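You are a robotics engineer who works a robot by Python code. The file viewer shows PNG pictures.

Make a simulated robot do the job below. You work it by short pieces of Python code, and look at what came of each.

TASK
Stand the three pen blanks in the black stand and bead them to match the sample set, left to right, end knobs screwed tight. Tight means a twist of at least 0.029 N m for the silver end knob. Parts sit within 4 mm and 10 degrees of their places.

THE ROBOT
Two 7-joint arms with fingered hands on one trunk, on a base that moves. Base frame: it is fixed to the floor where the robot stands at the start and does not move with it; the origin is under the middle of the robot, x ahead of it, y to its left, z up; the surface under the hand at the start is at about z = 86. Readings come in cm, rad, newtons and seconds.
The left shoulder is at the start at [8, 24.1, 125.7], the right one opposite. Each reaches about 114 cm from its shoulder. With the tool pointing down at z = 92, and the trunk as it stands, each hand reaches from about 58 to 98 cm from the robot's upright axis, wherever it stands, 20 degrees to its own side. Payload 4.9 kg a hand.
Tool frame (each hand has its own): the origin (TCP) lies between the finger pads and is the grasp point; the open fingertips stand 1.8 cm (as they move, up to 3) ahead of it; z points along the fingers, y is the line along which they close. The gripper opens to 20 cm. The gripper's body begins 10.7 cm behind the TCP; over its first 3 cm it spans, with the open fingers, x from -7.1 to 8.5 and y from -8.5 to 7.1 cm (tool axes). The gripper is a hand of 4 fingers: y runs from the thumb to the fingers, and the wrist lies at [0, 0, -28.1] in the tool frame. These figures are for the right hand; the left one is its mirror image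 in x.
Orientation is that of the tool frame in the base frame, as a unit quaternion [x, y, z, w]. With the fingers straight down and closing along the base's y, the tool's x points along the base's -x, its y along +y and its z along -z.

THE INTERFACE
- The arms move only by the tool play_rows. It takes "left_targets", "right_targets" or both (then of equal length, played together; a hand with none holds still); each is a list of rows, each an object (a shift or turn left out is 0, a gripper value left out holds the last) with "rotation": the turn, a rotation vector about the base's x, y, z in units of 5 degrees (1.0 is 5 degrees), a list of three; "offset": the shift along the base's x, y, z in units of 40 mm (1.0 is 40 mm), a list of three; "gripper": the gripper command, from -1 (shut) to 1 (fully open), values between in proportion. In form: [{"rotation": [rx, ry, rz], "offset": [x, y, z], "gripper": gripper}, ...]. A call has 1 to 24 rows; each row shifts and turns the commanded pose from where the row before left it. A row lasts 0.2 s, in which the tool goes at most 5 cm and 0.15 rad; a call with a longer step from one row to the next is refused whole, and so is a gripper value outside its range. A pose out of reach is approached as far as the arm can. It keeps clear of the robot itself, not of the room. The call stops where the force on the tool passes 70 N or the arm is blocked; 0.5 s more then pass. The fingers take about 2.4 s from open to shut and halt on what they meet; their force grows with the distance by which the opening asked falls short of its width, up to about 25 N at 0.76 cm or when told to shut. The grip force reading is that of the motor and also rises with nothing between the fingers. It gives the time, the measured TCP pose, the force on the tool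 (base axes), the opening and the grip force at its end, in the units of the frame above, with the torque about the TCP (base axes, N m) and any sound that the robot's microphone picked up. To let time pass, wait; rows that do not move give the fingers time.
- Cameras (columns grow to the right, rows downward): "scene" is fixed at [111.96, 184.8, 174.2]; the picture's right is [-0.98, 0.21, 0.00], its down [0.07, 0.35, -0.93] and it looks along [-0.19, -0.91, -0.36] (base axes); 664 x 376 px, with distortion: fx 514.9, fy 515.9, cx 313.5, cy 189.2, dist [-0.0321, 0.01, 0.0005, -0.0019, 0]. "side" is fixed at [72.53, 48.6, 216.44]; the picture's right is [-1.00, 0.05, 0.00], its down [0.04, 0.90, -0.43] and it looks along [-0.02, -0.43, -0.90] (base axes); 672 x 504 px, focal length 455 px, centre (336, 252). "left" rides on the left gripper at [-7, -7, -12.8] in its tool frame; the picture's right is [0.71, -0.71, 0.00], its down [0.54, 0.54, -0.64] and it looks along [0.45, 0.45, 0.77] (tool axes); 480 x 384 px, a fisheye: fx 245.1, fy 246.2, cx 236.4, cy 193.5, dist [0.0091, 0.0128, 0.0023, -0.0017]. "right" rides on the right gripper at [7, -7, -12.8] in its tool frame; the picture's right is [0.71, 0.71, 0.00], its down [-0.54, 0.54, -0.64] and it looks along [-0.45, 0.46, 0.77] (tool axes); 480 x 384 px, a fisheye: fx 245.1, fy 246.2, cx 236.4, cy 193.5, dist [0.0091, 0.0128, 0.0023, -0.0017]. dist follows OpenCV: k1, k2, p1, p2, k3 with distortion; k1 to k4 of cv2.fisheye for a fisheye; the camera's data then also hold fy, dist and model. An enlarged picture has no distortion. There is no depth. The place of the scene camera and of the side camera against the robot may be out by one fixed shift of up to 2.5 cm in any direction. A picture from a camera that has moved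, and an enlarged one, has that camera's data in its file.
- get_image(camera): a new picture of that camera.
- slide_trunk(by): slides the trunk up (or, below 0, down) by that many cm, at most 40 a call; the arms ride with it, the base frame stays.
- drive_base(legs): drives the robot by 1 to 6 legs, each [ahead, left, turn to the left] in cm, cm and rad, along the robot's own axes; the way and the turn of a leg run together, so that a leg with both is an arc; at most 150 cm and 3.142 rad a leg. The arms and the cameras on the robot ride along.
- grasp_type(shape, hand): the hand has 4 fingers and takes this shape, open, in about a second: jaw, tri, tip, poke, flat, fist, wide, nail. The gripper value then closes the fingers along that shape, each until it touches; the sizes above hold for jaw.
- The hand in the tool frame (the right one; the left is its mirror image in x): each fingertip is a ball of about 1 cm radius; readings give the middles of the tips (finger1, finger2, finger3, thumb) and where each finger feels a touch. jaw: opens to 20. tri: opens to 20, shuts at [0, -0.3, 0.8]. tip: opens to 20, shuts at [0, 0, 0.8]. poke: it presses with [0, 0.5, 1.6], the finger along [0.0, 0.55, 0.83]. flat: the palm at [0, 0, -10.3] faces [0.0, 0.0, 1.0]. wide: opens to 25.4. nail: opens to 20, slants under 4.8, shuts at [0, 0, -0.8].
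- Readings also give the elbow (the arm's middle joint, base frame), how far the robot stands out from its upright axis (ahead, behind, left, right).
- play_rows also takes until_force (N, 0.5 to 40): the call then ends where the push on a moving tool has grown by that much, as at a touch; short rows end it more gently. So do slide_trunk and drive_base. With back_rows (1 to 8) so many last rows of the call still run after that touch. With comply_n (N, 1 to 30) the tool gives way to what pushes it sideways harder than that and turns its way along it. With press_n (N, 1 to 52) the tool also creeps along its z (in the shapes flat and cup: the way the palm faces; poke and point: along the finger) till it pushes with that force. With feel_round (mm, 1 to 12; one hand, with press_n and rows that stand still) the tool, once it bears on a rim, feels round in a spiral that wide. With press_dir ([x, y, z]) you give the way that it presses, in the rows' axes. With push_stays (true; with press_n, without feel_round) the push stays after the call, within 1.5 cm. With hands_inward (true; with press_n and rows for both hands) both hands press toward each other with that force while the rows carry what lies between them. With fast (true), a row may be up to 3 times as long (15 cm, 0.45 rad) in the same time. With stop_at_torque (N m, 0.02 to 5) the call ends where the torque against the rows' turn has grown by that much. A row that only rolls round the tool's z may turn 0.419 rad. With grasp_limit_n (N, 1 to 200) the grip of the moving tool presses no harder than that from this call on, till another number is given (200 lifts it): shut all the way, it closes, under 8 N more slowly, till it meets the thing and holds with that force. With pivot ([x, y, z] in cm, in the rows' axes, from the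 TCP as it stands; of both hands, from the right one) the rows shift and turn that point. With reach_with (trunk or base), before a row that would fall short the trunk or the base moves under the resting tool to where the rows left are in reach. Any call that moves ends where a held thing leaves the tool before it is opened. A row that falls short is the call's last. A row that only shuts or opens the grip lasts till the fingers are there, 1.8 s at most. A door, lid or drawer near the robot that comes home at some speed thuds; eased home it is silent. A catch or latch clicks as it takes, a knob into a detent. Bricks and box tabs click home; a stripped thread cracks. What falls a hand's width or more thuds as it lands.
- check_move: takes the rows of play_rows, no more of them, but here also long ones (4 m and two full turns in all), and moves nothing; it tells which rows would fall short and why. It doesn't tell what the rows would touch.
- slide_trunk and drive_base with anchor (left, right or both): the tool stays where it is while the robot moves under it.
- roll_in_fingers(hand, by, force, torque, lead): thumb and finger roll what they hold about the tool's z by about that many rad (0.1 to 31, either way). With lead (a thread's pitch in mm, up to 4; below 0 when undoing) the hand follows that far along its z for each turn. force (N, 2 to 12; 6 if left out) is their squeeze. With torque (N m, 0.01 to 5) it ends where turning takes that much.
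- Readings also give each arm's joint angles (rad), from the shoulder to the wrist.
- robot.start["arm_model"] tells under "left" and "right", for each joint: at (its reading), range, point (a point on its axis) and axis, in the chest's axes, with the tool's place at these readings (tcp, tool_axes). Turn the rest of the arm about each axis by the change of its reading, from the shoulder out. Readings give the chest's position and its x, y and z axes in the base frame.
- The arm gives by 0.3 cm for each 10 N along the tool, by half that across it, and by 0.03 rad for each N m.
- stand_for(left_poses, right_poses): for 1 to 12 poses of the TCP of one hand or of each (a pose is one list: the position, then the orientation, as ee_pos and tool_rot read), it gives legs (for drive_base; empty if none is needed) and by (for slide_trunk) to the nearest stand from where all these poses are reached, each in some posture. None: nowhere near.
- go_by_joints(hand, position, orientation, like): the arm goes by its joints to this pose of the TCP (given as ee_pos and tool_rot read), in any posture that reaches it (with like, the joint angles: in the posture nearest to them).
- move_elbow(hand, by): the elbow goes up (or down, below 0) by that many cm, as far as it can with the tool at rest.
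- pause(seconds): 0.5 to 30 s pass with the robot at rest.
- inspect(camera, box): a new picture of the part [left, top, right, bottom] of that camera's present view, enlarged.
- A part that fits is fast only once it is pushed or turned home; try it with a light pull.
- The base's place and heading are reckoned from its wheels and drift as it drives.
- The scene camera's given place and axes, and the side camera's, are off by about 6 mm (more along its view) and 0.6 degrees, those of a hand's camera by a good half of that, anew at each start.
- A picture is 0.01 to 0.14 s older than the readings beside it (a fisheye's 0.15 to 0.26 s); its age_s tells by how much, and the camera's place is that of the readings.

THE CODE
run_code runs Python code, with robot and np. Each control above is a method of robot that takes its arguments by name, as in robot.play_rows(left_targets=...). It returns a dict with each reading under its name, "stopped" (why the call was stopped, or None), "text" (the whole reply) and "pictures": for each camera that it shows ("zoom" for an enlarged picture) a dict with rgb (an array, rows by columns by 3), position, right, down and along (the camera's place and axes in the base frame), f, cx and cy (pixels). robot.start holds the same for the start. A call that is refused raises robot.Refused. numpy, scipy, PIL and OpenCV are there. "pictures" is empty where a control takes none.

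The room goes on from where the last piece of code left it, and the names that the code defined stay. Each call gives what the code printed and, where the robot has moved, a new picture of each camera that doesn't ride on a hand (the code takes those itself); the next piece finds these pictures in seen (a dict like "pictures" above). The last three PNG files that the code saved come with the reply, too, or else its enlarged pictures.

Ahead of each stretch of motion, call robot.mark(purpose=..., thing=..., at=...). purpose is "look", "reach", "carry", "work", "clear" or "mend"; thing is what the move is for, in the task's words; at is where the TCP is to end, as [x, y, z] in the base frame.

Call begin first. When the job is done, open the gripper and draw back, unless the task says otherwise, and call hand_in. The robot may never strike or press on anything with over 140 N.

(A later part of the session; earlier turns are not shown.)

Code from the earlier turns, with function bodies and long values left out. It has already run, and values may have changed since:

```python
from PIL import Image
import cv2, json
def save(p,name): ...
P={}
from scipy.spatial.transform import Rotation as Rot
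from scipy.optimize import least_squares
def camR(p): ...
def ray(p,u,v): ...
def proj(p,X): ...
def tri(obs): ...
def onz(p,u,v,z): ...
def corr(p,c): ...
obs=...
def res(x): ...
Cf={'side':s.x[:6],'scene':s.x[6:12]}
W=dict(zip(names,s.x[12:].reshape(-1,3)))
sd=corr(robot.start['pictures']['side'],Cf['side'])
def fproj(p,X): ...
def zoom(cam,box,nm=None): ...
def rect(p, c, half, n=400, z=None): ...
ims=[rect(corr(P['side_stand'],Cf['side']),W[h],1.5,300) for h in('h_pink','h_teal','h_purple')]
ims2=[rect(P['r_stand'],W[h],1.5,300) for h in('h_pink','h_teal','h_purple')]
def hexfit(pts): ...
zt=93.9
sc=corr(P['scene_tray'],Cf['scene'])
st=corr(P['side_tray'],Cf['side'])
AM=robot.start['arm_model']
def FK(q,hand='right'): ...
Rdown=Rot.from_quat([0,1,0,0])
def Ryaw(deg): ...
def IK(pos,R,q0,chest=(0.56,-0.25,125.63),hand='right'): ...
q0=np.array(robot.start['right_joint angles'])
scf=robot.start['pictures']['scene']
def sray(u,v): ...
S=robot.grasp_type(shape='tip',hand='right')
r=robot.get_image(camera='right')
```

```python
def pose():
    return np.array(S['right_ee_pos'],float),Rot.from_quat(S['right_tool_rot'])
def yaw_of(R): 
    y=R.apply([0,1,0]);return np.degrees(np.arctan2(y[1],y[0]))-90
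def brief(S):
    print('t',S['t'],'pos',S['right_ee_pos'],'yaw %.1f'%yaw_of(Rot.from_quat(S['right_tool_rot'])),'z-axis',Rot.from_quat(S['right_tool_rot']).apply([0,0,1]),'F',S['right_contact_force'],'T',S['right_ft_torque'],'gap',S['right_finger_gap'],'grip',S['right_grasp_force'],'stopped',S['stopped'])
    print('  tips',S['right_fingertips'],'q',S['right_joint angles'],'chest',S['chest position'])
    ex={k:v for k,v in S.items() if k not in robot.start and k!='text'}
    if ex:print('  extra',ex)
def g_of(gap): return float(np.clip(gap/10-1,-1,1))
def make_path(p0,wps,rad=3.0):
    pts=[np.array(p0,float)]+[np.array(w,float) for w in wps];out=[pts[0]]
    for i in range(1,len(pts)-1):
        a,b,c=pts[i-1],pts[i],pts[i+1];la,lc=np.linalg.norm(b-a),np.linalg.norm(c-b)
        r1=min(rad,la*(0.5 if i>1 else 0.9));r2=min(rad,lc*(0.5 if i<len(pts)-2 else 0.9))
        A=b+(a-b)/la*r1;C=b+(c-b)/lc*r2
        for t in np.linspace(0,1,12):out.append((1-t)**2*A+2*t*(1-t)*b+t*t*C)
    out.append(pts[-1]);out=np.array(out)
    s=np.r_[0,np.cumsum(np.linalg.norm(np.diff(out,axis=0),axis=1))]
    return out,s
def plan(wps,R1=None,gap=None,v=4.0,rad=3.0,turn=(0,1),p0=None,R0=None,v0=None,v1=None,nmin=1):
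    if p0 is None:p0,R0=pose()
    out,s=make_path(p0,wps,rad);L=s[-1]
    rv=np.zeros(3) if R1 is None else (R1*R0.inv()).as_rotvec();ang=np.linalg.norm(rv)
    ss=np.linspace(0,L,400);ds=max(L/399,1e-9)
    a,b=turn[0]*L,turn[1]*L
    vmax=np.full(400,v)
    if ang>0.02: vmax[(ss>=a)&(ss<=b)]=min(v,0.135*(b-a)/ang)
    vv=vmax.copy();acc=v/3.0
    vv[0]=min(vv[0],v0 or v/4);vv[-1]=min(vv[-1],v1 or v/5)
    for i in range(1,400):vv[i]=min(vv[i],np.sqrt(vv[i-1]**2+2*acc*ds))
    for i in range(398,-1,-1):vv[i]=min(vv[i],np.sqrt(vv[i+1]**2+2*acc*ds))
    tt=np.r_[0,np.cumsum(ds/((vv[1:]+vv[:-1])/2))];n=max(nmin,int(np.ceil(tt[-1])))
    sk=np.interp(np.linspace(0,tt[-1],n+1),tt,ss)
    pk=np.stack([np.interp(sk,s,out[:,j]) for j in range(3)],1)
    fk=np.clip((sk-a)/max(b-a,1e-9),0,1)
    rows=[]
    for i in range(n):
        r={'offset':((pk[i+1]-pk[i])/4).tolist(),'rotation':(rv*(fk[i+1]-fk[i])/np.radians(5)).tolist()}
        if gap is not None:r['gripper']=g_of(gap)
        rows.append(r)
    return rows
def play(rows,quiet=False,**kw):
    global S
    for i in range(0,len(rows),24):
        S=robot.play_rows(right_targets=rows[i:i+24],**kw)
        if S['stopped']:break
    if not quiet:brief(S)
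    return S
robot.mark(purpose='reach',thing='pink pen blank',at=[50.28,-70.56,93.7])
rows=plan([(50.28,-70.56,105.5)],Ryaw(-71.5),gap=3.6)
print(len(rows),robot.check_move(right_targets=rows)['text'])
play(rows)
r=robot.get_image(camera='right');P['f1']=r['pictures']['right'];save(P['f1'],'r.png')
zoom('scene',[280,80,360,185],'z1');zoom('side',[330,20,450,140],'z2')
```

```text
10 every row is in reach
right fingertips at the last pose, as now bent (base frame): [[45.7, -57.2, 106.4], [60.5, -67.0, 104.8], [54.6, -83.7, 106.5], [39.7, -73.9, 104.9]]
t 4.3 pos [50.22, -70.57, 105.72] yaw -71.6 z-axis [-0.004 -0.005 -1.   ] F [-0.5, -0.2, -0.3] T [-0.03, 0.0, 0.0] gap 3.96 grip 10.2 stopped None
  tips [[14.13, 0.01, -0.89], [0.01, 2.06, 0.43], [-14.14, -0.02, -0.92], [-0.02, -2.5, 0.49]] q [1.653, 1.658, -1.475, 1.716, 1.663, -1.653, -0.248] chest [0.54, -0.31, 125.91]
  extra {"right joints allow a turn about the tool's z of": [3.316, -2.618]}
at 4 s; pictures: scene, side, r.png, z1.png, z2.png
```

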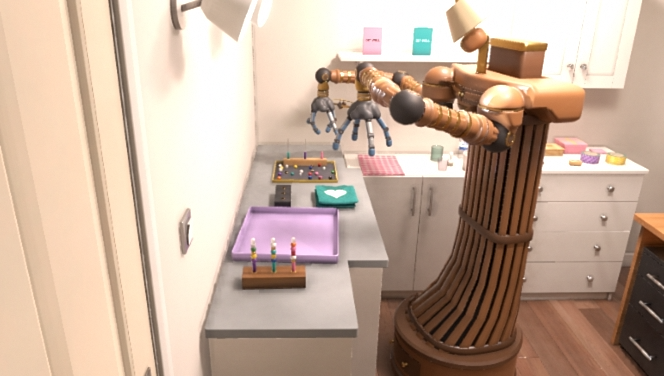

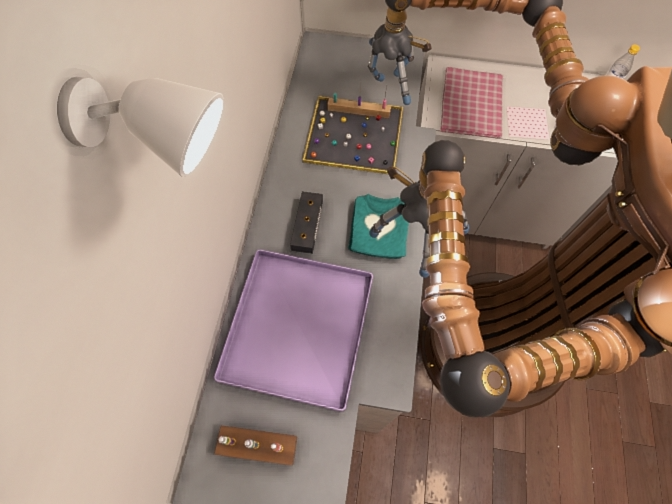

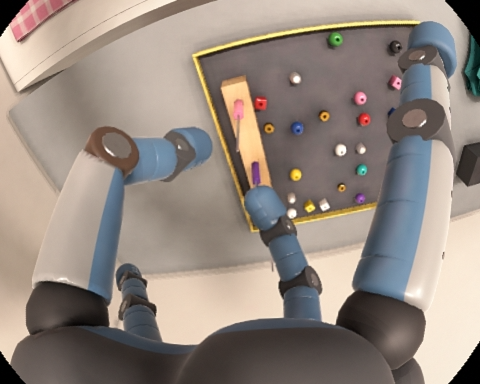

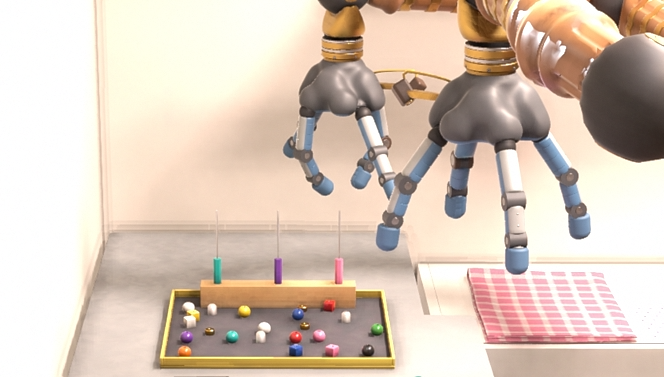

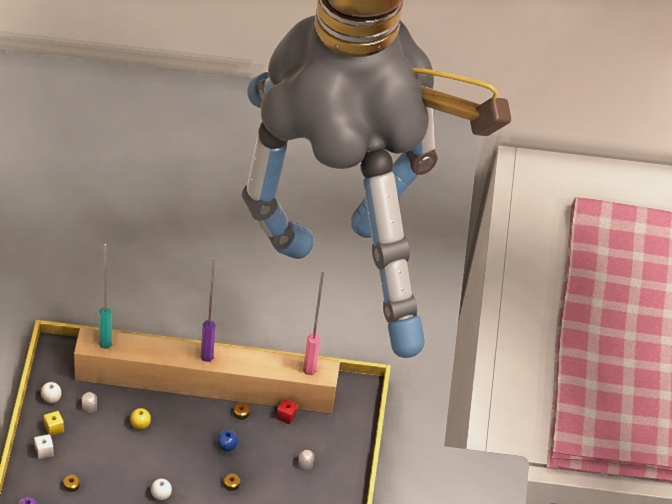

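```python
import time
t0=time.time();r=robot.get_image(camera='right');print(r.keys(),time.time()-t0)
MC=np.zeros(6)  # hand camera mount correction, camera axes
def hc(p,mc=None):
    mc=MC if mc is None else mc
    q=dict(p);R=camR(p);q['position']=np.array(p['position'])+R@mc[:3];R2=R@Rot.from_rotvec(mc[3:]).as_matrix()
    q['right'],q['down'],q['along']=R2.T;return q
def fresh(): return robot.get_image(camera='right')['pictures']['right']
def zoom_at(f,X,half=30,nm=None):
    u,v=fproj(hc(f),X)
    u=np.clip(u,half,480-half);v=np.clip(v,half,384-half)
    return zoom('right',[u-half,v-half,u+half,v+half],nm)
def face(p,X,half,n=200):
    # virtual view square to the ray to X; returns picture and the 3D plane axes
    d=X-p['position'];d/=np.linalg.norm(d);e1=np.array(p['right'])-d*(d@p['right']);e1/=np.linalg.norm(e1);e2=np.cross(d,e1)
    s=np.linspace(-half,half,n);a,b=np.meshgrid(s,s)
    cc=(X+a[...,None]*e1+b[...,None]*e2-p['position'])@np.linalg.inv(camR(p)).T
    u=p['cx']+p['f']*cc[...,0]/cc[...,2]-0.5;v=p['cy']+p['f']*cc[...,1]/cc[...,2]-0.5
    im=cv2.remap(np.asarray(p['rgb']).astype(np.uint8),u.astype(np.float32),v.astype(np.float32),cv2.INTER_LINEAR)
    return im,lambda i,j:X+(-half+i*2*half/(n-1))*e1+(-half+j*2*half/(n-1))*e2
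f=fresh();t0=time.time()
RB=['yellow','blue','red','pink','green','teal','purple','white2']
Z1={k:zoom_at(f,W[k],30) for k in RB};print(time.time()-t0)
Image.fromarray(np.vstack([np.hstack([face(Z1[k],W[k],1.6,200)[0] for k in RB[i:i+4]]) for i in(0,4)])).save('b.png')
zoom('right',[195,85,275,165],'z1');zoom('right',[160,110,300,250],'z2')
for X in [(50.28,-70.56,101.3),(50.28,-70.56,93.87)]:print(proj(P['z1'],X))
```

```text
dict_keys(['stopped', 'text', 'taken', 'pictures']) 0.7247371673583984
5.971207141876221
[256.748 409.375]
[256.902 208.505]
at 4 s; pictures: b.png, z1.png, z2.png
```

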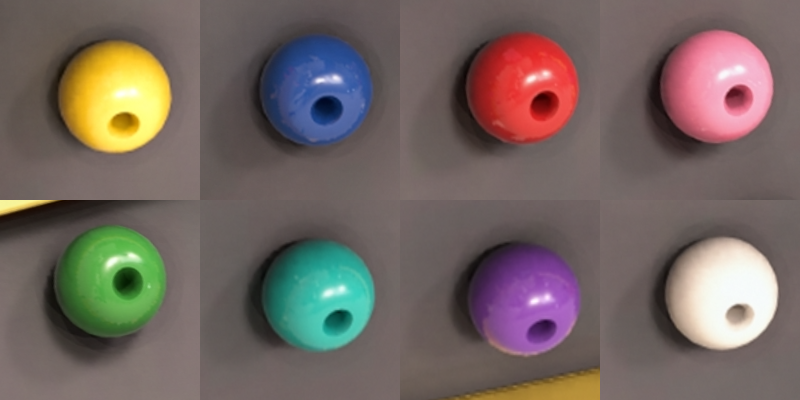

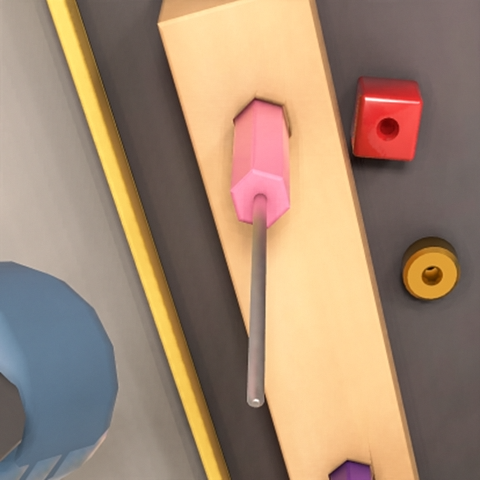

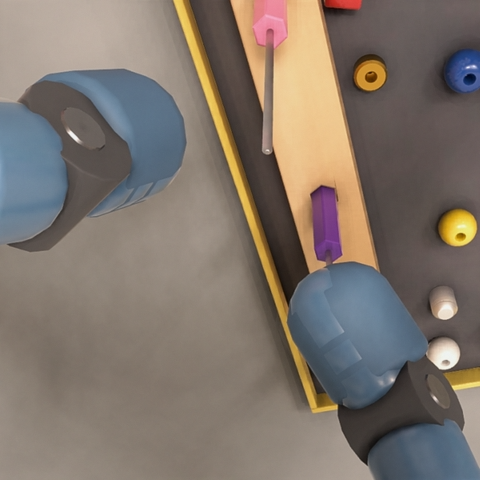

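```python
from scipy.ndimage import map_coordinates,gaussian_filter
def circfit(p,X,r=0.9,half=1.6,n=200):
    im,to3=face(p,X,half,n);sc_=(n-1)/(2*half)
    lab=cv2.cvtColor(im,cv2.COLOR_RGB2LAB).astype(float);lab=gaussian_filter(lab,(0.8,0.8,0))
    gx=np.gradient(lab,axis=1);gy=np.gradient(lab,axis=0);wt=np.array([0.5,1,1])
    G=np.sqrt((((gx*wt)**2+(gy*wt)**2)).sum(-1))
    k=np.zeros((n,n),np.float32)[:2*int(r*sc_)+9,:2*int(r*sc_)+9];m=k.shape[0]//2
    yy,xx=np.mgrid[-m:m+1,-m:m+1];k=np.exp(-0.5*((np.hypot(xx,yy)-r*sc_)/1.5)**2).astype(np.float32)
    Hh=cv2.filter2D(np.minimum(G,np.percentile(G,96)).astype(np.float32),-1,k,borderType=cv2.BORDER_CONSTANT)
    cy,cx=np.unravel_index(Hh.argmax(),Hh.shape);c=np.array([cx,cy,r*sc_],float)
    for it in range(2):
        a=np.linspace(0,2*np.pi,90,endpoint=False);rr=c[2]+np.linspace(-5,5,41)
        xs=c[0]+np.cos(a)[:,None]*rr;ys=c[1]+np.sin(a)[:,None]*rr
        g=map_coordinates(G,[ys,xs],order=1);j=g.argmax(1);pts=np.stack([xs[np.arange(90),j],ys[np.arange(90),j]],1)
        s=least_squares(lambda c:np.hypot(pts[:,0]-c[0],pts[:,1]-c[1])-c[2],c,loss='cauchy',f_scale=0.5);c=s.x
    return proj(p,to3(c[0],c[1])),c[2]/sc_,np.median(abs(s.fun))/sc_
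OB=[]
RALL=['yellow','blue','red','pink','green','teal','purple','white2','white1','orange']
for k in RALL:
    for cam,p in(('r',P['r_tray']),('side',P['side_tray']),('scene',P['scene_tray'])):
        if cam=='scene' and k in('white1','white2'):continue
        q=p if cam=='r' else corr(p,Cf[cam])
        uv,rr,e=circfit(q,W[k]);OB.append((k,cam,p,uv,0.4));print(k,cam,uv,round(rr,3),round(e,3))
for k in RB:
    uv,rr,e=circfit(Z1[k],W[k]);OB.append((k,'r',Z1[k],uv,1.0));print(k,uv,round(rr,3),round(e,3))
OB+=[('pinktop0','r',P['rb_pink'],(234,214),2),('pinktop0','r',P['z1'],(260,199),2),('pinktip0','r',P['rb_pink'],(93.5,183.5),1.5),('pinktip0','r',P['z1'],(255.5,401.5),1.5),('pinktip0','scene',P['scene_tray'],(441,57),1.0),('pinktop0','scene',P['scene_tray'],(440,148),1.0)]
OB+=[(n,c,p,np.array(uv)+0.5,1.0) for n,c,p,uv in obs if n[:2] in('h_','sc','k1','k2','k3')]
def BA(show=True):
    global MC,Cf
    nm=sorted(set(o[0] for o in OB))
    def cam(c,p,x): return hc(p,x[12:18]) if c=='r' else corr(p,x[:6] if c=='side' else x[6:12])
    x0=np.r_[Cf['side'],Cf['scene'],MC]
    X0=np.array([W[n] if n in W else tri([(cam(o[1],o[2],x0),*o[3]) for o in OB if o[0]==n])[0] for n in nm])
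    def res(x):
        X=x[18:].reshape(-1,3);cache={};r=[]
        for n,c,p,uv,sg in OB:
            if id(p) not in cache:cache[id(p)]=cam(c,p,x)
            r.append((proj(cache[id(p)],X[nm.index(n)])-uv)/sg)
        zs=np.array([X[nm.index(n),2] for n in RALL])
        return np.r_[np.ravel(r),(zs-zs.mean())/0.01,x[:3]/1.6,x[3:6]/0.01,x[6:9]/1.6,x[9:12]/0.01,x[12:15]/0.3,x[15:18]/0.006]
    s=least_squares(res,np.r_[x0,X0.ravel()],loss='soft_l1',x_scale='jac')
    Cf={'side':s.x[:6],'scene':s.x[6:12]};MC=s.x[12:18];W.update(zip(nm,s.x[18:].reshape(-1,3)))
    sdv=np.sqrt(np.diag(np.linalg.inv(s.jac.T@s.jac)))
    print('MC',MC[:3],np.round(MC[3:]*1000,1),'sd',sdv[12:15],sdv[15:18]*1000,'rms',np.sqrt(np.mean(s.fun**2)));print(Cf)
    for i,o in enumerate(OB):
        e=s.fun[2*i:2*i+2]
        if np.linalg.norm(e)>3:print('  off',i,o[0],o[1],e)
    if show:
        for n in nm:print(n,W[n])
BA()
```

```text
yellow r [181.637 279.98 ] 0.881 0.01
yellow side [271.436 194.468] 0.895 0.008
yellow scene [261.958 247.444] 0.88 0.008
blue r [244.675 244.659] 0.872 0.022
blue side [387.522 223.902] 0.884 0.009
blue scene [363.064 252.596] 0.882 0.018
red r [301.003 329.405] 0.859 0.02
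red side [358.979 345.545] 0.872 0.012
red scene [358.532 296.233] 0.879 0.016
pink r [321.588 308.992] 0.874 0.018
pink side [411.787 344.769] 0.892 0.008
pink scene [402.51  293.609] 0.895 0.014
green r [375.571 239.171] 0.875 0.019
green side [547.463 327.601] 0.863 0.013
green scene [511.534 281.611] 0.882 0.012
teal r [241.85  366.521] 0.861 0.03
teal side [220.349 324.88 ] 0.885 0.009
teal scene [239.009 295.32 ] 0.887 0.011
purple r [206.081 391.367] 0.888 0.025
purple side [121.408 313.372] 0.89 0.011
purple scene [153.492 295.664] 0.88 0.014
white2 r [249.404 322.232] 0.884 0.01
white2 side [299.03  288.582] 0.901 0.008
white1 r [119.676 309.603] 0.893 0.012
white1 side [152.257 159.577] 0.9 0.008
orange r [238.471 423.27 ] 0.876 0.02
orange side [103.773 390.777] 0.894 0.008
orange scene [149.681 324.049] 0.891 0.013
yellow [240.907 243.161] 0.9 0.004
blue [240.445 246.373] 0.9 0.004
red [232.08  251.902] 0.901 0.004
pink [227.35  254.726] 0.904 0.004
green [223.614 257.429] 0.897 0.004
teal [232.284 247.569] 0.902 0.004
purple [237.499 237.294] 0.899 0.004
white2 [237.529 249.052] 0.904 0.003
MC [0.471 0.091 0.123] [-2.7 -4.6 -7.4] sd [0.05  0.215 0.247] [1.988 3.233 3.914] rms 0.4071448777541379
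{'side': array([ 0.172, -1.42 ,  0.768,  0.002,  0.004,  0.006]), 'scene': array([-0.344, -1.956,  0.205,  0.002,  0.007, -0.01 ])}
blue [ 57.556 -64.857  88.076]
green [ 47.991 -56.095  88.075]
h_pink [ 79.813 -18.752  91.106]
h_purple [ 77.447 -30.873  91.092]
h_teal [ 78.611 -24.792  91.104]
k1 [ 98.458  40.141 102.888]
k2 [ 92.427  41.115 102.886]
k3 [ 86.322  42.026 102.888]
orange [ 76.17  -52.171  88.075]
pink [ 56.656 -55.049  88.074]
pinktip0 [ 50.213 -70.123 101.823]
pinktop0 [ 50.253 -70.141  94.462]
purple [ 74.938 -58.181  88.078]
red [ 59.996 -55.107  88.075]
sc1 [ 80.137 -35.237  91.053]
sc2 [ 73.328 -33.856  91.1  ]
sc3 [ 83.879 -15.756  91.067]
sc4 [ 77.025 -14.438  91.016]
teal [ 68.688 -57.047  88.076]
white1 [ 72.65  -70.795  88.075]
white2 [ 63.554 -59.764  88.077]
yellow [ 64.973 -67.552  88.079]
at 4 s; pictures: none, as the robot has not moved
```

```python
play(plan([(50.25,-70.2,103),(50.25,-70.2,94.1)],Ryaw(-71.5),gap=3.0,v=3.0,rad=2))
f=fresh();save(f,'r.png')
zoom('right',[190,140,290,240],'z1');zoom('scene',[300,125,345,170],'z2')
```

```text
t 6.0 pos [50.25, -70.07, 94.01] yaw -71.3 z-axis [ 0.004  0.002 -1.   ] F [-0.5, 0.2, -0.2] T [-0.01, 0.0, 0.01] gap 2.93 grip 0.0 stopped None
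  tips [[14.33, 0.03, -1.15], [-0.03, 2.37, 0.75], [-14.38, 0.0, -1.13], [0.04, -2.44, 0.8]] q [1.66, 1.534, -1.607, 1.738, 1.527, -1.534, -0.248] chest [0.59, -0.25, 125.65]
  extra {"right joints allow a turn about the tool's z of": [3.316, -2.618]}
at 6 s; pictures: scene, side, r.png, z1.png, z2.png
```

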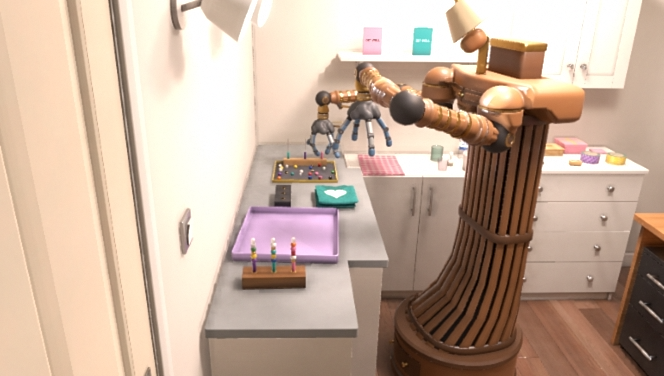

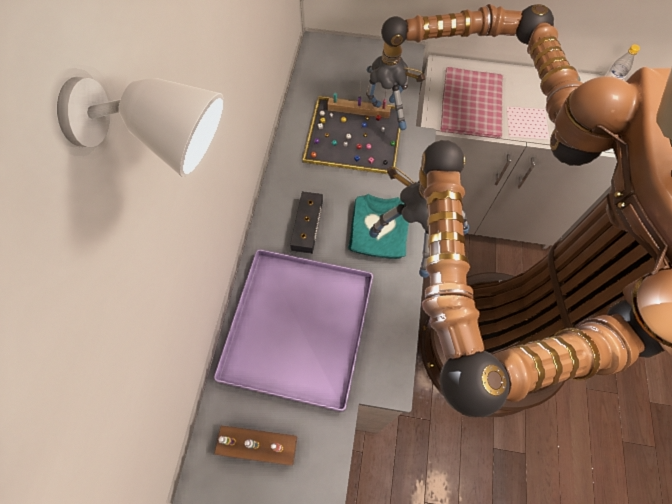

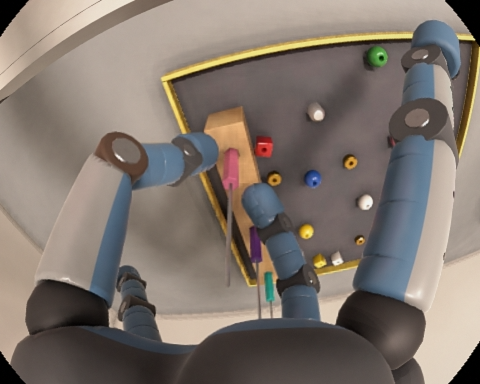

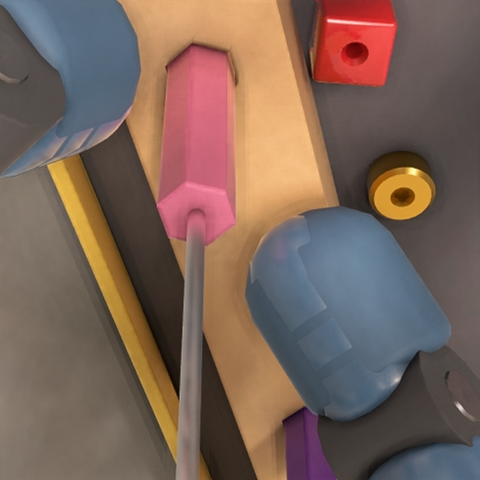

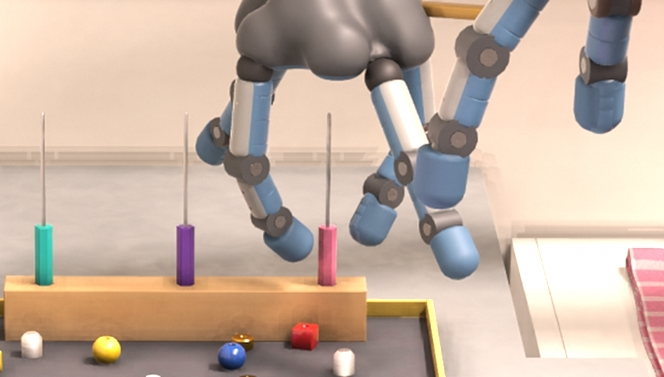

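```python
def mount(p,rd):
    R=Rot.from_quat(rd['right_tool_rot']).as_matrix();return R.T@(np.array(p['position'])-rd['right_ee_pos']),R.T@camR(p)
m0=mount(P['right0'],robot.start);m1=mount(f,S);print(m0,m1)
OB.append(('pinktop0','r',P['z1'],(197,216),2.5))
for k in ['yellow','blue','green','white2']:
    p=zoom_at(f,W[k],36);uv,rr,e=circfit(p,W[k]);OB.append((k,'r',p,uv,1.0));print(k,uv,round(rr,3),round(e,3))
zoom_at(f,W['pinktip0'],30,'z3');zoom('right',[225,215,305,345],'z4')
BA()
print(proj(hc(P['z3']),W['pinktip0']))
```

```text
(array([  7.116,  -7.08 , -12.796]), array([[ 0.706, -0.541, -0.456],
       [ 0.708,  0.542,  0.453],
       [ 0.002, -0.643,  0.766]])) (array([  6.992,  -7.154, -12.917]), array([[ 0.709, -0.542, -0.451],
       [ 0.705,  0.543,  0.456],
       [-0.002, -0.641,  0.768]]))
yellow [223.117 217.409] 0.887 0.004
blue [224.022 236.087] 0.888 0.004
green [191.349 280.668] 0.886 0.004
white2 [212.708 226.759] 0.892 0.004
MC [0.365 0.216 0.172] [ 0.4 -4.4 -7.9] sd [0.043 0.241 0.284] [1.36  3.117 3.591] rms 0.5565284925854768
{'side': array([ 0.174, -0.208,  1.711,  0.001,  0.002,  0.007]), 'scene': array([ 0.186,  0.913,  0.366,  0.   ,  0.007, -0.009])}
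  off 39 pinktip0 r [ 4.418 -0.961]
blue [ 57.762 -64.935  87.637]
green [ 48.078 -56.057  87.636]
h_pink [ 80.211 -18.359  90.611]
h_purple [ 77.829 -30.601  90.626]
h_teal [ 79.001 -24.46   90.624]
k1 [ 99.009  41.247 102.448]
k2 [ 92.902  42.227 102.442]
k3 [ 86.722  43.143 102.44 ]
orange [ 76.565 -52.105  87.635]
pink [ 56.848 -55.001  87.636]
pinktip0 [ 50.382 -70.242 101.584]
pinktop0 [ 50.4   -70.285  94.103]
purple [ 75.331 -58.182  87.64 ]
red [ 60.225 -55.063  87.637]
sc1 [ 80.552 -35.009  90.594]
sc2 [ 73.67  -33.612  90.646]
sc3 [ 84.32  -15.332  90.561]
sc4 [ 77.386 -13.989  90.521]
teal [ 69.013 -57.032  87.638]
white1 [ 73.027 -70.936  87.637]
white2 [ 63.822 -59.776  87.638]
yellow [ 65.26  -67.66   87.639]
[256.519 194.319]
at 6 s; pictures: z3.png, z4.png
```

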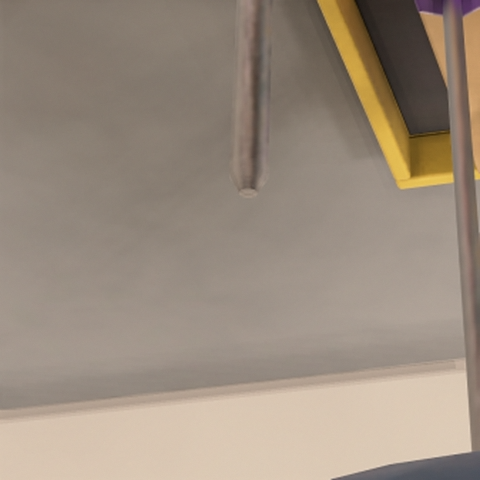

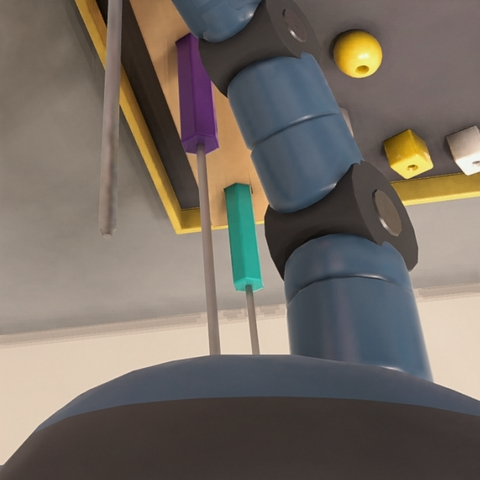

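```python
MT=np.array([7.07,-7.07,-12.8]);a_=np.array([-7.07,7.07,0]);
def toolpose(p,mt=None):
    mt=mt or m0
    R=camR(p)@np.linalg.inv(mt[1]);R=Rot.from_matrix(R);return np.array(p['position'])-R.apply(mt[0]),R
for p in (P['right0'],P['f1'],Z1['yellow'],f,P['z1'],P['z4'],fresh()):
    t,R=toolpose(p);print(t,round(yaw_of(R),2),R.apply([0,0,1]),p['position'])
S=robot.pause(seconds=0.5);brief(S)
p=fresh();t,R=toolpose(p);print(t,round(yaw_of(R),2),R.apply([0,0,1]),p['position'],mount(p,S))
```

```text
[ 53.17 -57.54 115.21] 0.0 [-0.002  0.    -1.   ] [ 46.08 -64.62 128.02]
[ 50.173 -70.612 105.722] -71.57 [-0.002 -0.003 -1.   ] [ 41.23 -66.06 118.52]
[ 50.173 -70.612 105.722] -71.57 [-0.002 -0.003 -1.   ] [ 41.23 -66.06 118.52]
[ 50.233 -70.118  94.108] -71.05 [ 0.004  0.007 -1.   ] [ 41.18 -65.77 106.9 ]
[ 50.233 -70.118  94.108] -71.05 [ 0.004  0.007 -1.   ] [ 41.18 -65.77 106.9 ]
[ 50.233 -70.118  94.108] -71.05 [ 0.004  0.007 -1.   ] [ 41.18 -65.77 106.9 ]
[ 50.233 -70.118  94.108] -71.05 [ 0.004  0.007 -1.   ] [ 41.18 -65.77 106.9 ]
t 6.5 pos [50.25, -70.08, 94.01] yaw -71.3 z-axis [ 0.004  0.002 -1.   ] F [0.5, 0.0, -0.2] T [-0.01, 0.02, -0.02] gap 2.93 grip 0.1 stopped None
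  tips [[14.33, 0.03, -1.15], [-0.03, 2.37, 0.75], [-14.38, 0.0, -1.13], [0.04, -2.44, 0.8]] q [1.66, 1.532, -1.607, 1.738, 1.527, -1.534, -0.248] chest [0.59, -0.25, 125.65]
  extra {'left_mean force': [0.1, -0.46, 0.02], 'right_mean force': [0.1, -0.11, 0.13]}
[ 50.244 -70.129  94.099] -71.06 [ 0.004  0.006 -1.   ] [ 41.19 -65.78 106.89] (array([  6.988,  -7.145, -12.907]), array([[ 0.709, -0.542, -0.451],
       [ 0.705,  0.543,  0.456],
       [-0.002, -0.641,  0.767]]))
at 6 s; pictures: scene, side
```

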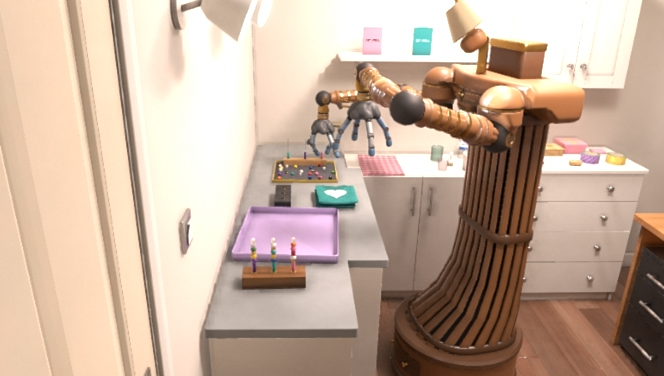

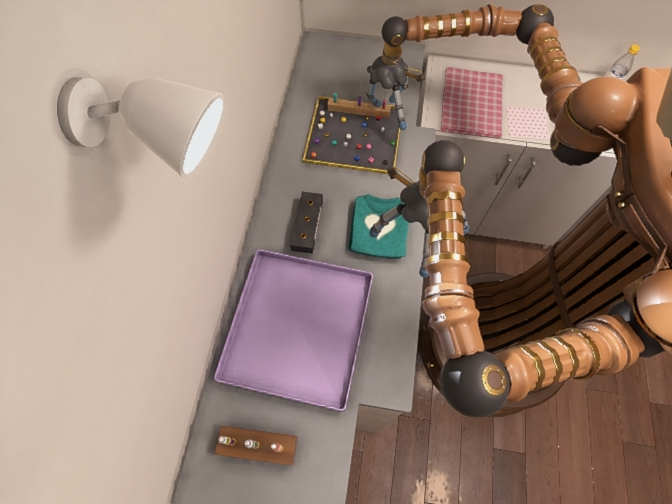

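```python
VC={}
def vid(p): return tuple(np.round(p['position'],1))
def findv(p):
    for k in VC:
        if np.linalg.norm(np.array(k)-p['position'])<0.12:return k
    return None
def hc(p,mc=None,vc=None):
    mc=MC if mc is None else mc
    if vc is None: vc=VC.get(findv(p),np.zeros(6))
    q=dict(p);R=camR(p);q['position']=np.array(p['position'])+R@mc[:3]+vc[:3];R2=Rot.from_rotvec(vc[3:]).as_matrix()@R@Rot.from_rotvec(mc[3:]).as_matrix()
    q['right'],q['down'],q['along']=R2.T;return q
from scipy.sparse import lil_matrix
def BA(show=True):
    global MC,Cf
    nm=sorted(set(o[0] for o in OB))
    for o in OB:
        if o[1]=='r' and findv(o[2]) is None:VC[tuple(o[2]['position'])]=np.zeros(6)
    vs=list(VC);nv=len(vs);vi=[vs.index(findv(o[2])) if o[1]=='r' else -1 for o in OB];pi_=np.array([nm.index(o[0]) for o in OB])
    def cam(c,p): return hc(p) if c=='r' else corr(p,Cf[c])
    X0=np.array([W[n] if n in W else tri([(cam(o[1],o[2]),*o[3]) for o in OB if o[0]==n])[0] for n in nm])
    Rg=np.array([camR(o[2]) for o in OB]);Pg=np.array([o[2]['position'] for o in OB]);K=np.array([[o[2]['f'],o[2]['cx'],o[2]['cy']] for o in OB]);UV=np.array([o[3] for o in OB],float);SG=np.array([o[4] for o in OB],float)
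    isr=np.array([o[1]=='r' for o in OB]);ci=np.array([vi[i]+2 if isr[i] else (0 if OB[i][1]=='side' else 1) for i in range(len(OB))])
    iz=[nm.index(n) for n in RALL]
    def res(x):
        mc=x[:6];C=x[6:18+6*nv].reshape(-1,6);X=x[18+6*nv:].reshape(-1,3)
        R=Rot.from_rotvec(C[:,3:]).as_matrix()[ci]@Rg;R[isr]=R[isr]@Rot.from_rotvec(mc[3:]).as_matrix()
        pos=Pg+C[ci,:3];pos[isr]+=Rg[isr]@mc[:3]
        c=np.linalg.solve(R,(X[pi_]-pos)[...,None])[...,0]
        r=(K[:,1:]+K[:,:1]*c[:,:2]/c[:,2:]-UV)/SG[:,None]
        zs=X[iz,2]
        return np.r_[r.ravel(),(zs-zs.mean())/0.01,(C[:2]/[1.6,1.6,1.6,.01,.01,.01]).ravel(),(C[2:]/[.06,.06,.06,.003,.003,.003]).ravel(),mc[:3]/0.3,mc[3:]/0.006]
    s=least_squares(res,np.r_[MC,Cf['side'],Cf['scene'],np.ravel([VC[v] for v in vs]),X0.ravel()],loss='soft_l1',f_scale=2,x_scale='jac')
    MC=s.x[:6];Cf={'side':s.x[6:12],'scene':s.x[12:18]};VC.update(zip(vs,s.x[18:18+6*nv].reshape(-1,6)));W.update(zip(nm,s.x[18+6*nv:].reshape(-1,3)))
    sdv=np.sqrt(np.diag(np.linalg.inv(s.jac.T@s.jac)))
    print('MC',MC[:3],np.round(MC[3:]*1000,1),'sd',sdv[:3],sdv[3:6]*1000,'rms',np.sqrt(np.mean(s.fun**2)))
    for i,o in enumerate(OB):
        e=s.fun[2*i:2*i+2]
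        if np.linalg.norm(e)>3:print('  off',i,o[0],o[1],e)
    if show:
        print(Cf)
        for v in vs:print(np.array(v),VC[v][:3],VC[v][3:]*1000)
        for n in nm:print(n,W[n])
OB.append(('pinktip0','r',P['z3'],(248,193),3))
BA()
def intool(p,X):
    # a world point, as placed by this view, in the tool frame
    q=hc(p);c=np.linalg.solve(camR(q),np.asarray(X)-q['position'])
    return m0[0]+m0[1]@(MC[:3]+Rot.from_rotvec(MC[3:]).apply(c))
print(intool(f,W['pinktop0']),intool(f,W['pinktip0']))
```

```text
MC [0.382 0.04  0.103] [-1.  -3.9 -5.5] sd [0.084 0.203 0.233] [2.378 3.489 3.446] rms 0.32216951181110215
{'side': array([ 0.182, -0.452,  1.192,  0.   ,  0.003,  0.006]), 'scene': array([-0.042, -0.216,  0.512,  0.002,  0.007, -0.01 ])}
[ 46.08 -64.62 128.02] [-0.011  0.002  0.022] [1.571 0.077 1.841]
[ 41.23 -66.06 118.52] [ 0.028  0.008 -0.046] [-1.056  1.843 -0.547]
[ 41.18 -65.77 106.9 ] [-0.017 -0.009  0.019] [-0.988  0.11  -0.874]
blue [ 57.568 -64.882  87.698]
green [ 47.935 -56.028  87.699]
h_pink [ 79.983 -18.389  90.79 ]
h_purple [ 77.602 -30.61   90.764]
h_teal [ 78.774 -24.478  90.782]
k1 [ 98.736  40.906 102.666]
k2 [ 92.664  41.889 102.665]
k3 [ 86.52   42.808 102.667]
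orange [ 76.318 -52.099  87.699]
pink [ 56.67  -54.985  87.699]
pinktip0 [ 50.207 -70.232 101.538]
pinktop0 [ 50.226 -70.231  94.102]
purple [ 75.077 -58.171  87.7  ]
red [ 60.034 -55.049  87.699]
sc1 [ 80.312 -35.014  90.72 ]
sc2 [ 73.456 -33.617  90.771]
sc3 [ 84.076 -15.373  90.752]
sc4 [ 77.177 -14.049  90.695]
teal [ 68.785 -57.02   87.699]
white1 [ 72.772 -70.87   87.699]
white2 [ 63.615 -59.753  87.7  ]
yellow [ 65.036 -67.607  87.7  ]
[-0.083 -0.013  0.028] [-0.048  0.006 -7.408]
at 6 s; pictures: none, as the robot has not moved
```

```python
play([{'gripper':-1}],grasp_limit_n=12)
f=fresh();save(f,'r.png');zoom('right',[190,140,290,240],'z1');zoom_at(f,W['pinktip0'],30,'z3')
print(proj(hc(P['z1']),W['pinktop0']),proj(hc(P['z3']),W['pinktip0']))
```

```text
t 8.2 pos [50.26, -70.07, 94.01] yaw -71.3 z-axis [ 0.004  0.002 -1.   ] F [0.7, 0.2, -0.3] T [0.0, -0.01, 0.03] gap 0.63 grip 11.8 stopped None
  tips [[13.12, -0.04, -0.17], [-0.04, 0.97, 0.74], [-13.07, 0.03, -0.07], [0.0, -1.28, 0.81]] q [1.66, 1.532, -1.607, 1.738, 1.527, -1.534, -0.248] chest [0.59, -0.25, 125.65]
  extra {'left_mean force': [-0.15, 0.34, 0.12], 'right_mean force': [0.01, 0.08, 0.1], 'right_touch': [None, [0.04, 0.43, 0.79], None, [0.06, -0.58, 0.64]], "right joints allow a turn about the tool's z of": [3.316, -2.618]}
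[195.472 215.965] [242.683 224.892]
at 8 s; pictures: scene, side, r.png, z1.png, z3.png
```

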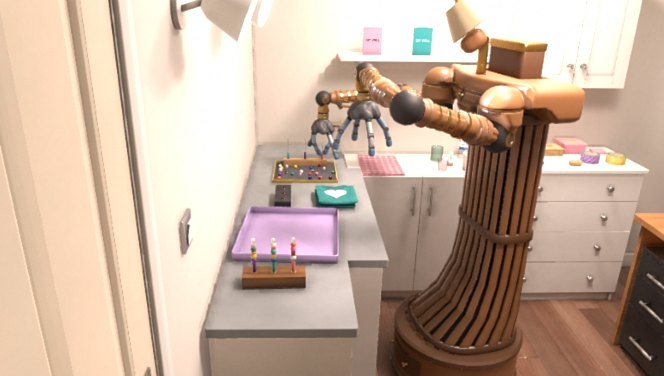

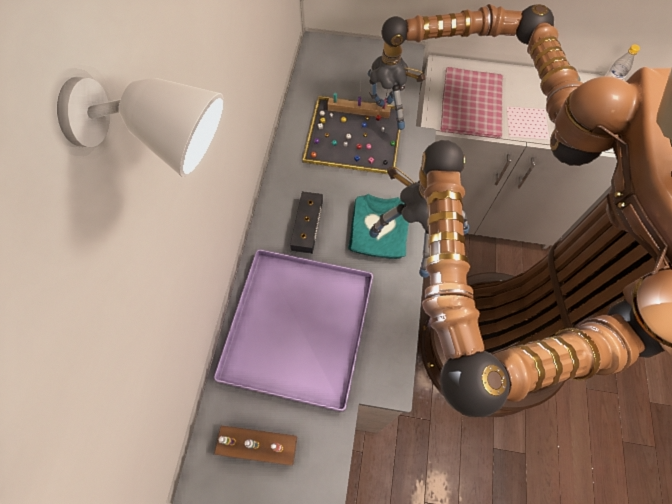

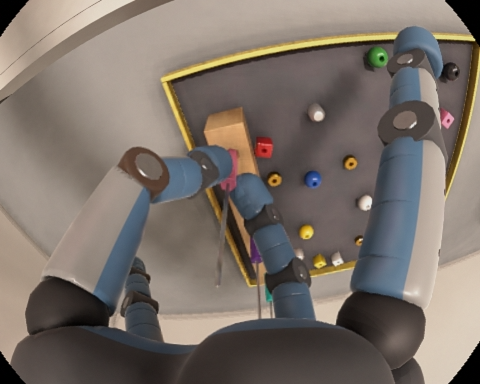

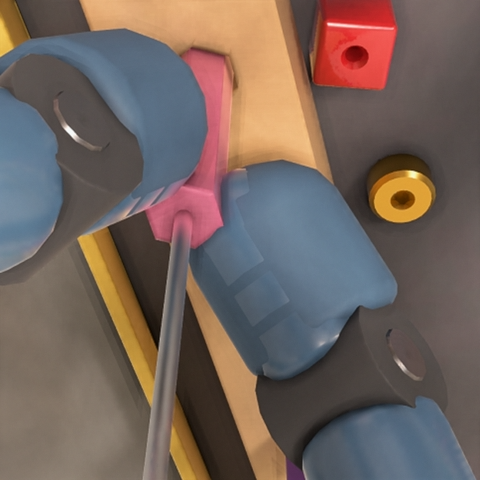

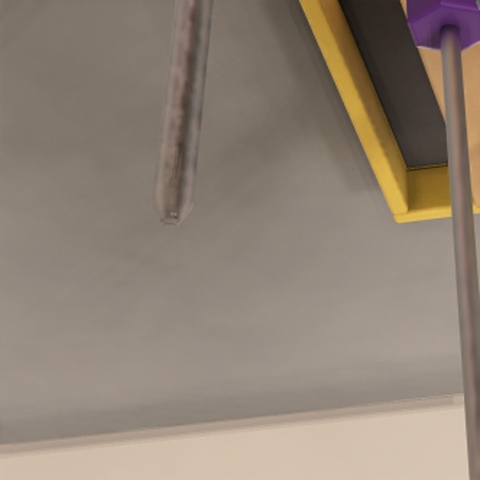

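```python
robot.mark(purpose='carry',thing='pink pen blank',at=[79.98,-18.39,94.5])
LOG=[]
_play=play
CMD=[np.zeros(3),Rot.identity()]
def play(rows,quiet=False,**kw):
    s=_play(rows,quiet,**kw)
    for r in rows:
        CMD[0]=CMD[0]+4*np.array(r.get('offset',[0,0,0]));CMD[1]=Rot.from_rotvec(np.radians(5)*np.array(r.get('rotation',[0,0,0])))*CMD[1]
    LOG.append((CMD[0].copy(),CMD[1],np.array(s['right_ee_pos']),Rot.from_quat(s['right_tool_rot']),s['stopped']))
    return s
p0,R0=pose();CMD=[p0.copy(),R0]
rows=plan([(p0[0],p0[1],106),(79.98,-18.39,106),(79.98,-18.39,100.5)],Ryaw(-41.2),v=4.5,rad=3,turn=(0.2,0.85),v0=0.6)
print(len(rows),[round(np.linalg.norm(r['offset'])*4,1) for r in rows]);print(robot.check_move(right_targets=rows[:24])['text'])
play(rows)
f=fresh();save(f,'r.png');zoom('right',[170,80,310,220],'z1');zoom('scene',[262,140,312,205],'z2')
```

```text
19 [np.float64(1.3), np.float64(2.8), np.float64(4.1), np.float64(4.0), np.float64(4.4), np.float64(4.4), np.float64(4.4), np.float64(4.4), np.float64(4.4), np.float64(4.4), np.float64(4.4), np.float64(4.4), np.float64(4.4), np.float64(4.4), np.float64(4.4), np.float64(4.4), np.float64(4.1), np.float64(3.0), np.float64(1.6)]
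every row is in reach
right fingertips at the last pose, as now bent (base frame): [[70.1, -9.8, 100.6], [80.6, -17.6, 99.7], [89.7, -27.1, 100.6], [79.0, -19.4, 99.7]]
t 12.5 pos [79.92, -18.32, 100.41] yaw -41.3 z-axis [-0.002  0.001 -1.   ] F [-0.1, 1.1, -0.3] T [-0.04, -0.03, 0.01] gap 0.59 grip 12.0 stopped None
  tips [[11.62, 0.03, 0.62], [0.01, 1.24, 0.77], [-11.46, -0.03, 0.57], [-0.09, -1.13, 0.74]] q [0.579, 1.628, -1.573, 1.382, 1.625, -1.58, -0.047] chest [0.54, -0.06, 125.8]
  extra {'right_touch': [None, [0.03, 0.51, 0.85], None, [0.03, -0.46, 0.67]], "right joints allow a turn about the tool's z of": [2.967, -2.793]}
at 12 s; pictures: scene, side, r.png, z1.png, z2.png
```

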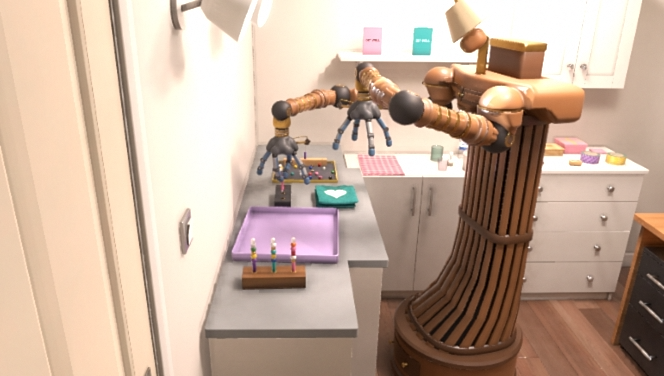

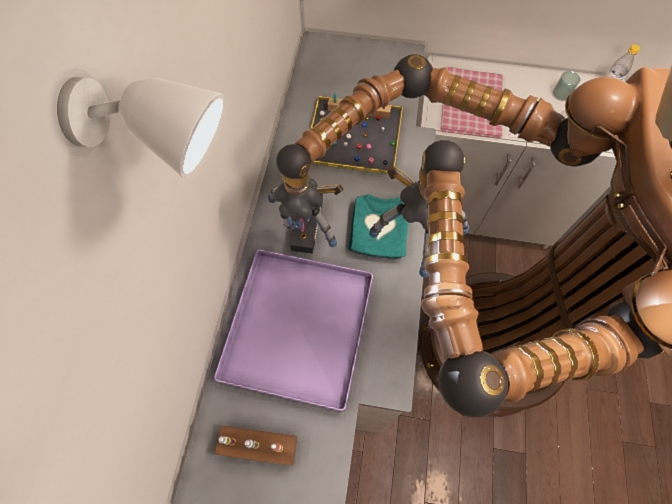

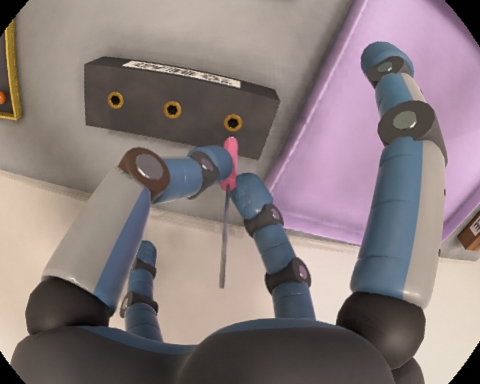

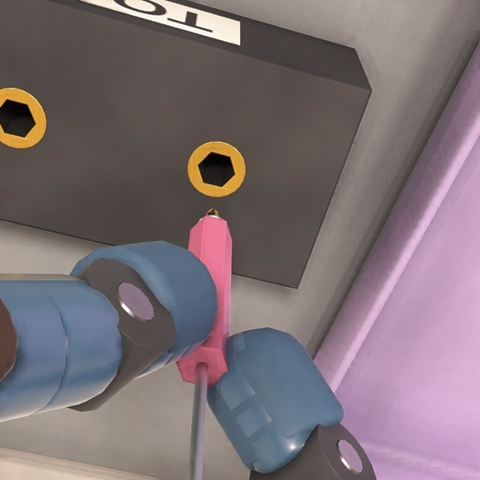

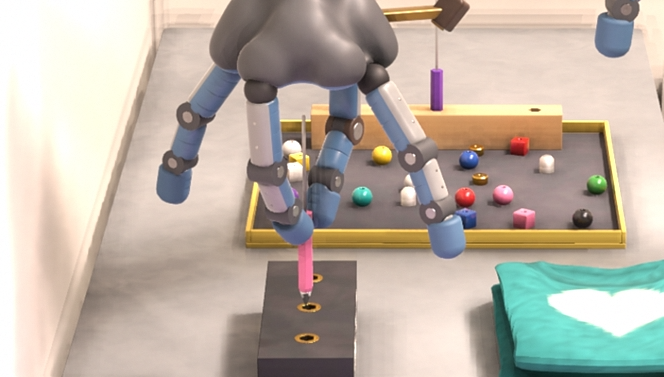

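```python
def ringfit(p,c,r=0.92,half=1.5,n=300):
    # gold ring outline in its horizontal plane
    s=np.linspace(half,-half,n);gx,gy=np.meshgrid(s,s,indexing='ij')
    X=np.stack([c[0]+gx,c[1]+gy,np.full_like(gx,c[2])],-1)-p['position'];cc=X@np.linalg.inv(camR(p)).T
    u=p['cx']+p['f']*cc[...,0]/cc[...,2]-.5;v=p['cy']+p['f']*cc[...,1]/cc[...,2]-.5
    im=cv2.remap(np.asarray(p['rgb']).astype(np.uint8),u.astype(np.float32),v.astype(np.float32),cv2.INTER_LINEAR)
    g=gaussian_filter(im[...,0].astype(float)+im[...,1]-1.2*im[...,2],1.0);k=(n-1)/(2*half)
    gy_,gx_=np.gradient(g);yy,xx=np.mgrid[-100:101,-100:101];rr=np.hypot(xx,yy)+1e-6;kk=np.exp(-0.5*((rr-r*k)/2)**2)
    Hh=-(cv2.filter2D(gx_,-1,kk*xx/rr)+cv2.filter2D(gy_,-1,kk*yy/rr));Hh[:100]=Hh[-100:]=Hh[:,:100]=Hh[:,-100:]=-1e9
    cy,cx=np.unravel_index(Hh.argmax(),Hh.shape);cq=np.array([cx,cy,r*k],float)
    for it in range(2):
        a=np.linspace(0,2*np.pi,120,endpoint=False);rr=cq[2]+np.linspace(-8,8,65)
        xs=cq[0]+np.cos(a)[:,None]*rr;ys=cq[1]+np.sin(a)[:,None]*rr
        pr=-np.gradient(map_coordinates(g,[ys,xs],order=1),axis=1);j=pr.argmax(1);w=pr.max(1);ok=w>0.4*np.percentile(w,70)
        pts=np.stack([xs[np.arange(120),j],ys[np.arange(120),j]],1)[ok]
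        s_=least_squares(lambda c:np.hypot(pts[:,0]-c[0],pts[:,1]-c[1])-c[2],cq,loss='cauchy',f_scale=0.7);cq=s_.x
    X=np.array([c[0]+half-cq[1]/k,c[1]+half-cq[0]/k,c[2]])
    return proj(p,X),cq[2]/k,np.median(abs(s_.fun))/k,ok.mean()
HN=['h_pink','h_teal','h_purple']
OB=[o for o in OB if o[0] not in HN]
for k in HN:
    for cam,p in(('r',P['r_stand']),('side',P['side_stand']),('scene',P['scene_stand']),('r',zoom_at(f,W[k],30))):
        q=hc(p) if cam=='r' else corr(p,Cf[cam]);uv,rr,e,ok=ringfit(q,W[k]);print(k,cam,uv,round(rr,3),round(e,3),ok);OB.append((k,cam,p,uv,0.7))
zoom('right',[195,110,275,200],'z1');zoom('right',[70,40,290,170],'z2');zoom('right',[190,255,255,315],'z3')
ps=zoom('scene',[268,150,300,202],'zs');pd=zoom('side',[280,200,330,250],'zd')
```

```text
h_pink r [299.223 348.901] 0.916 0.008 1.0
h_pink side [262.721 351.217] 0.908 0.007 1.0
h_pink scene [262.789 219.424] 0.908 0.015 1.0
h_pink r [238.98  245.509] 0.901 0.002 1.0
h_teal r [238.017 289.22 ] 0.909 0.007 1.0
h_teal side [284.991 244.222] 0.911 0.006 1.0
h_teal scene [266.363 169.215] 0.907 0.021 0.9833333333333333
h_teal r [255.67  256.199] 0.9 0.002 1.0
h_purple r [170.036 222.727] 0.911 0.008 1.0
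h_purple side [306.487 140.961] 0.912 0.007 1.0
h_purple scene [269.988 121.477] 0.915 0.019 0.925
h_purple r [271.111 263.853] 0.901 0.002 1.0
at 12 s; pictures: z3.png, zs.png, zd.png
```

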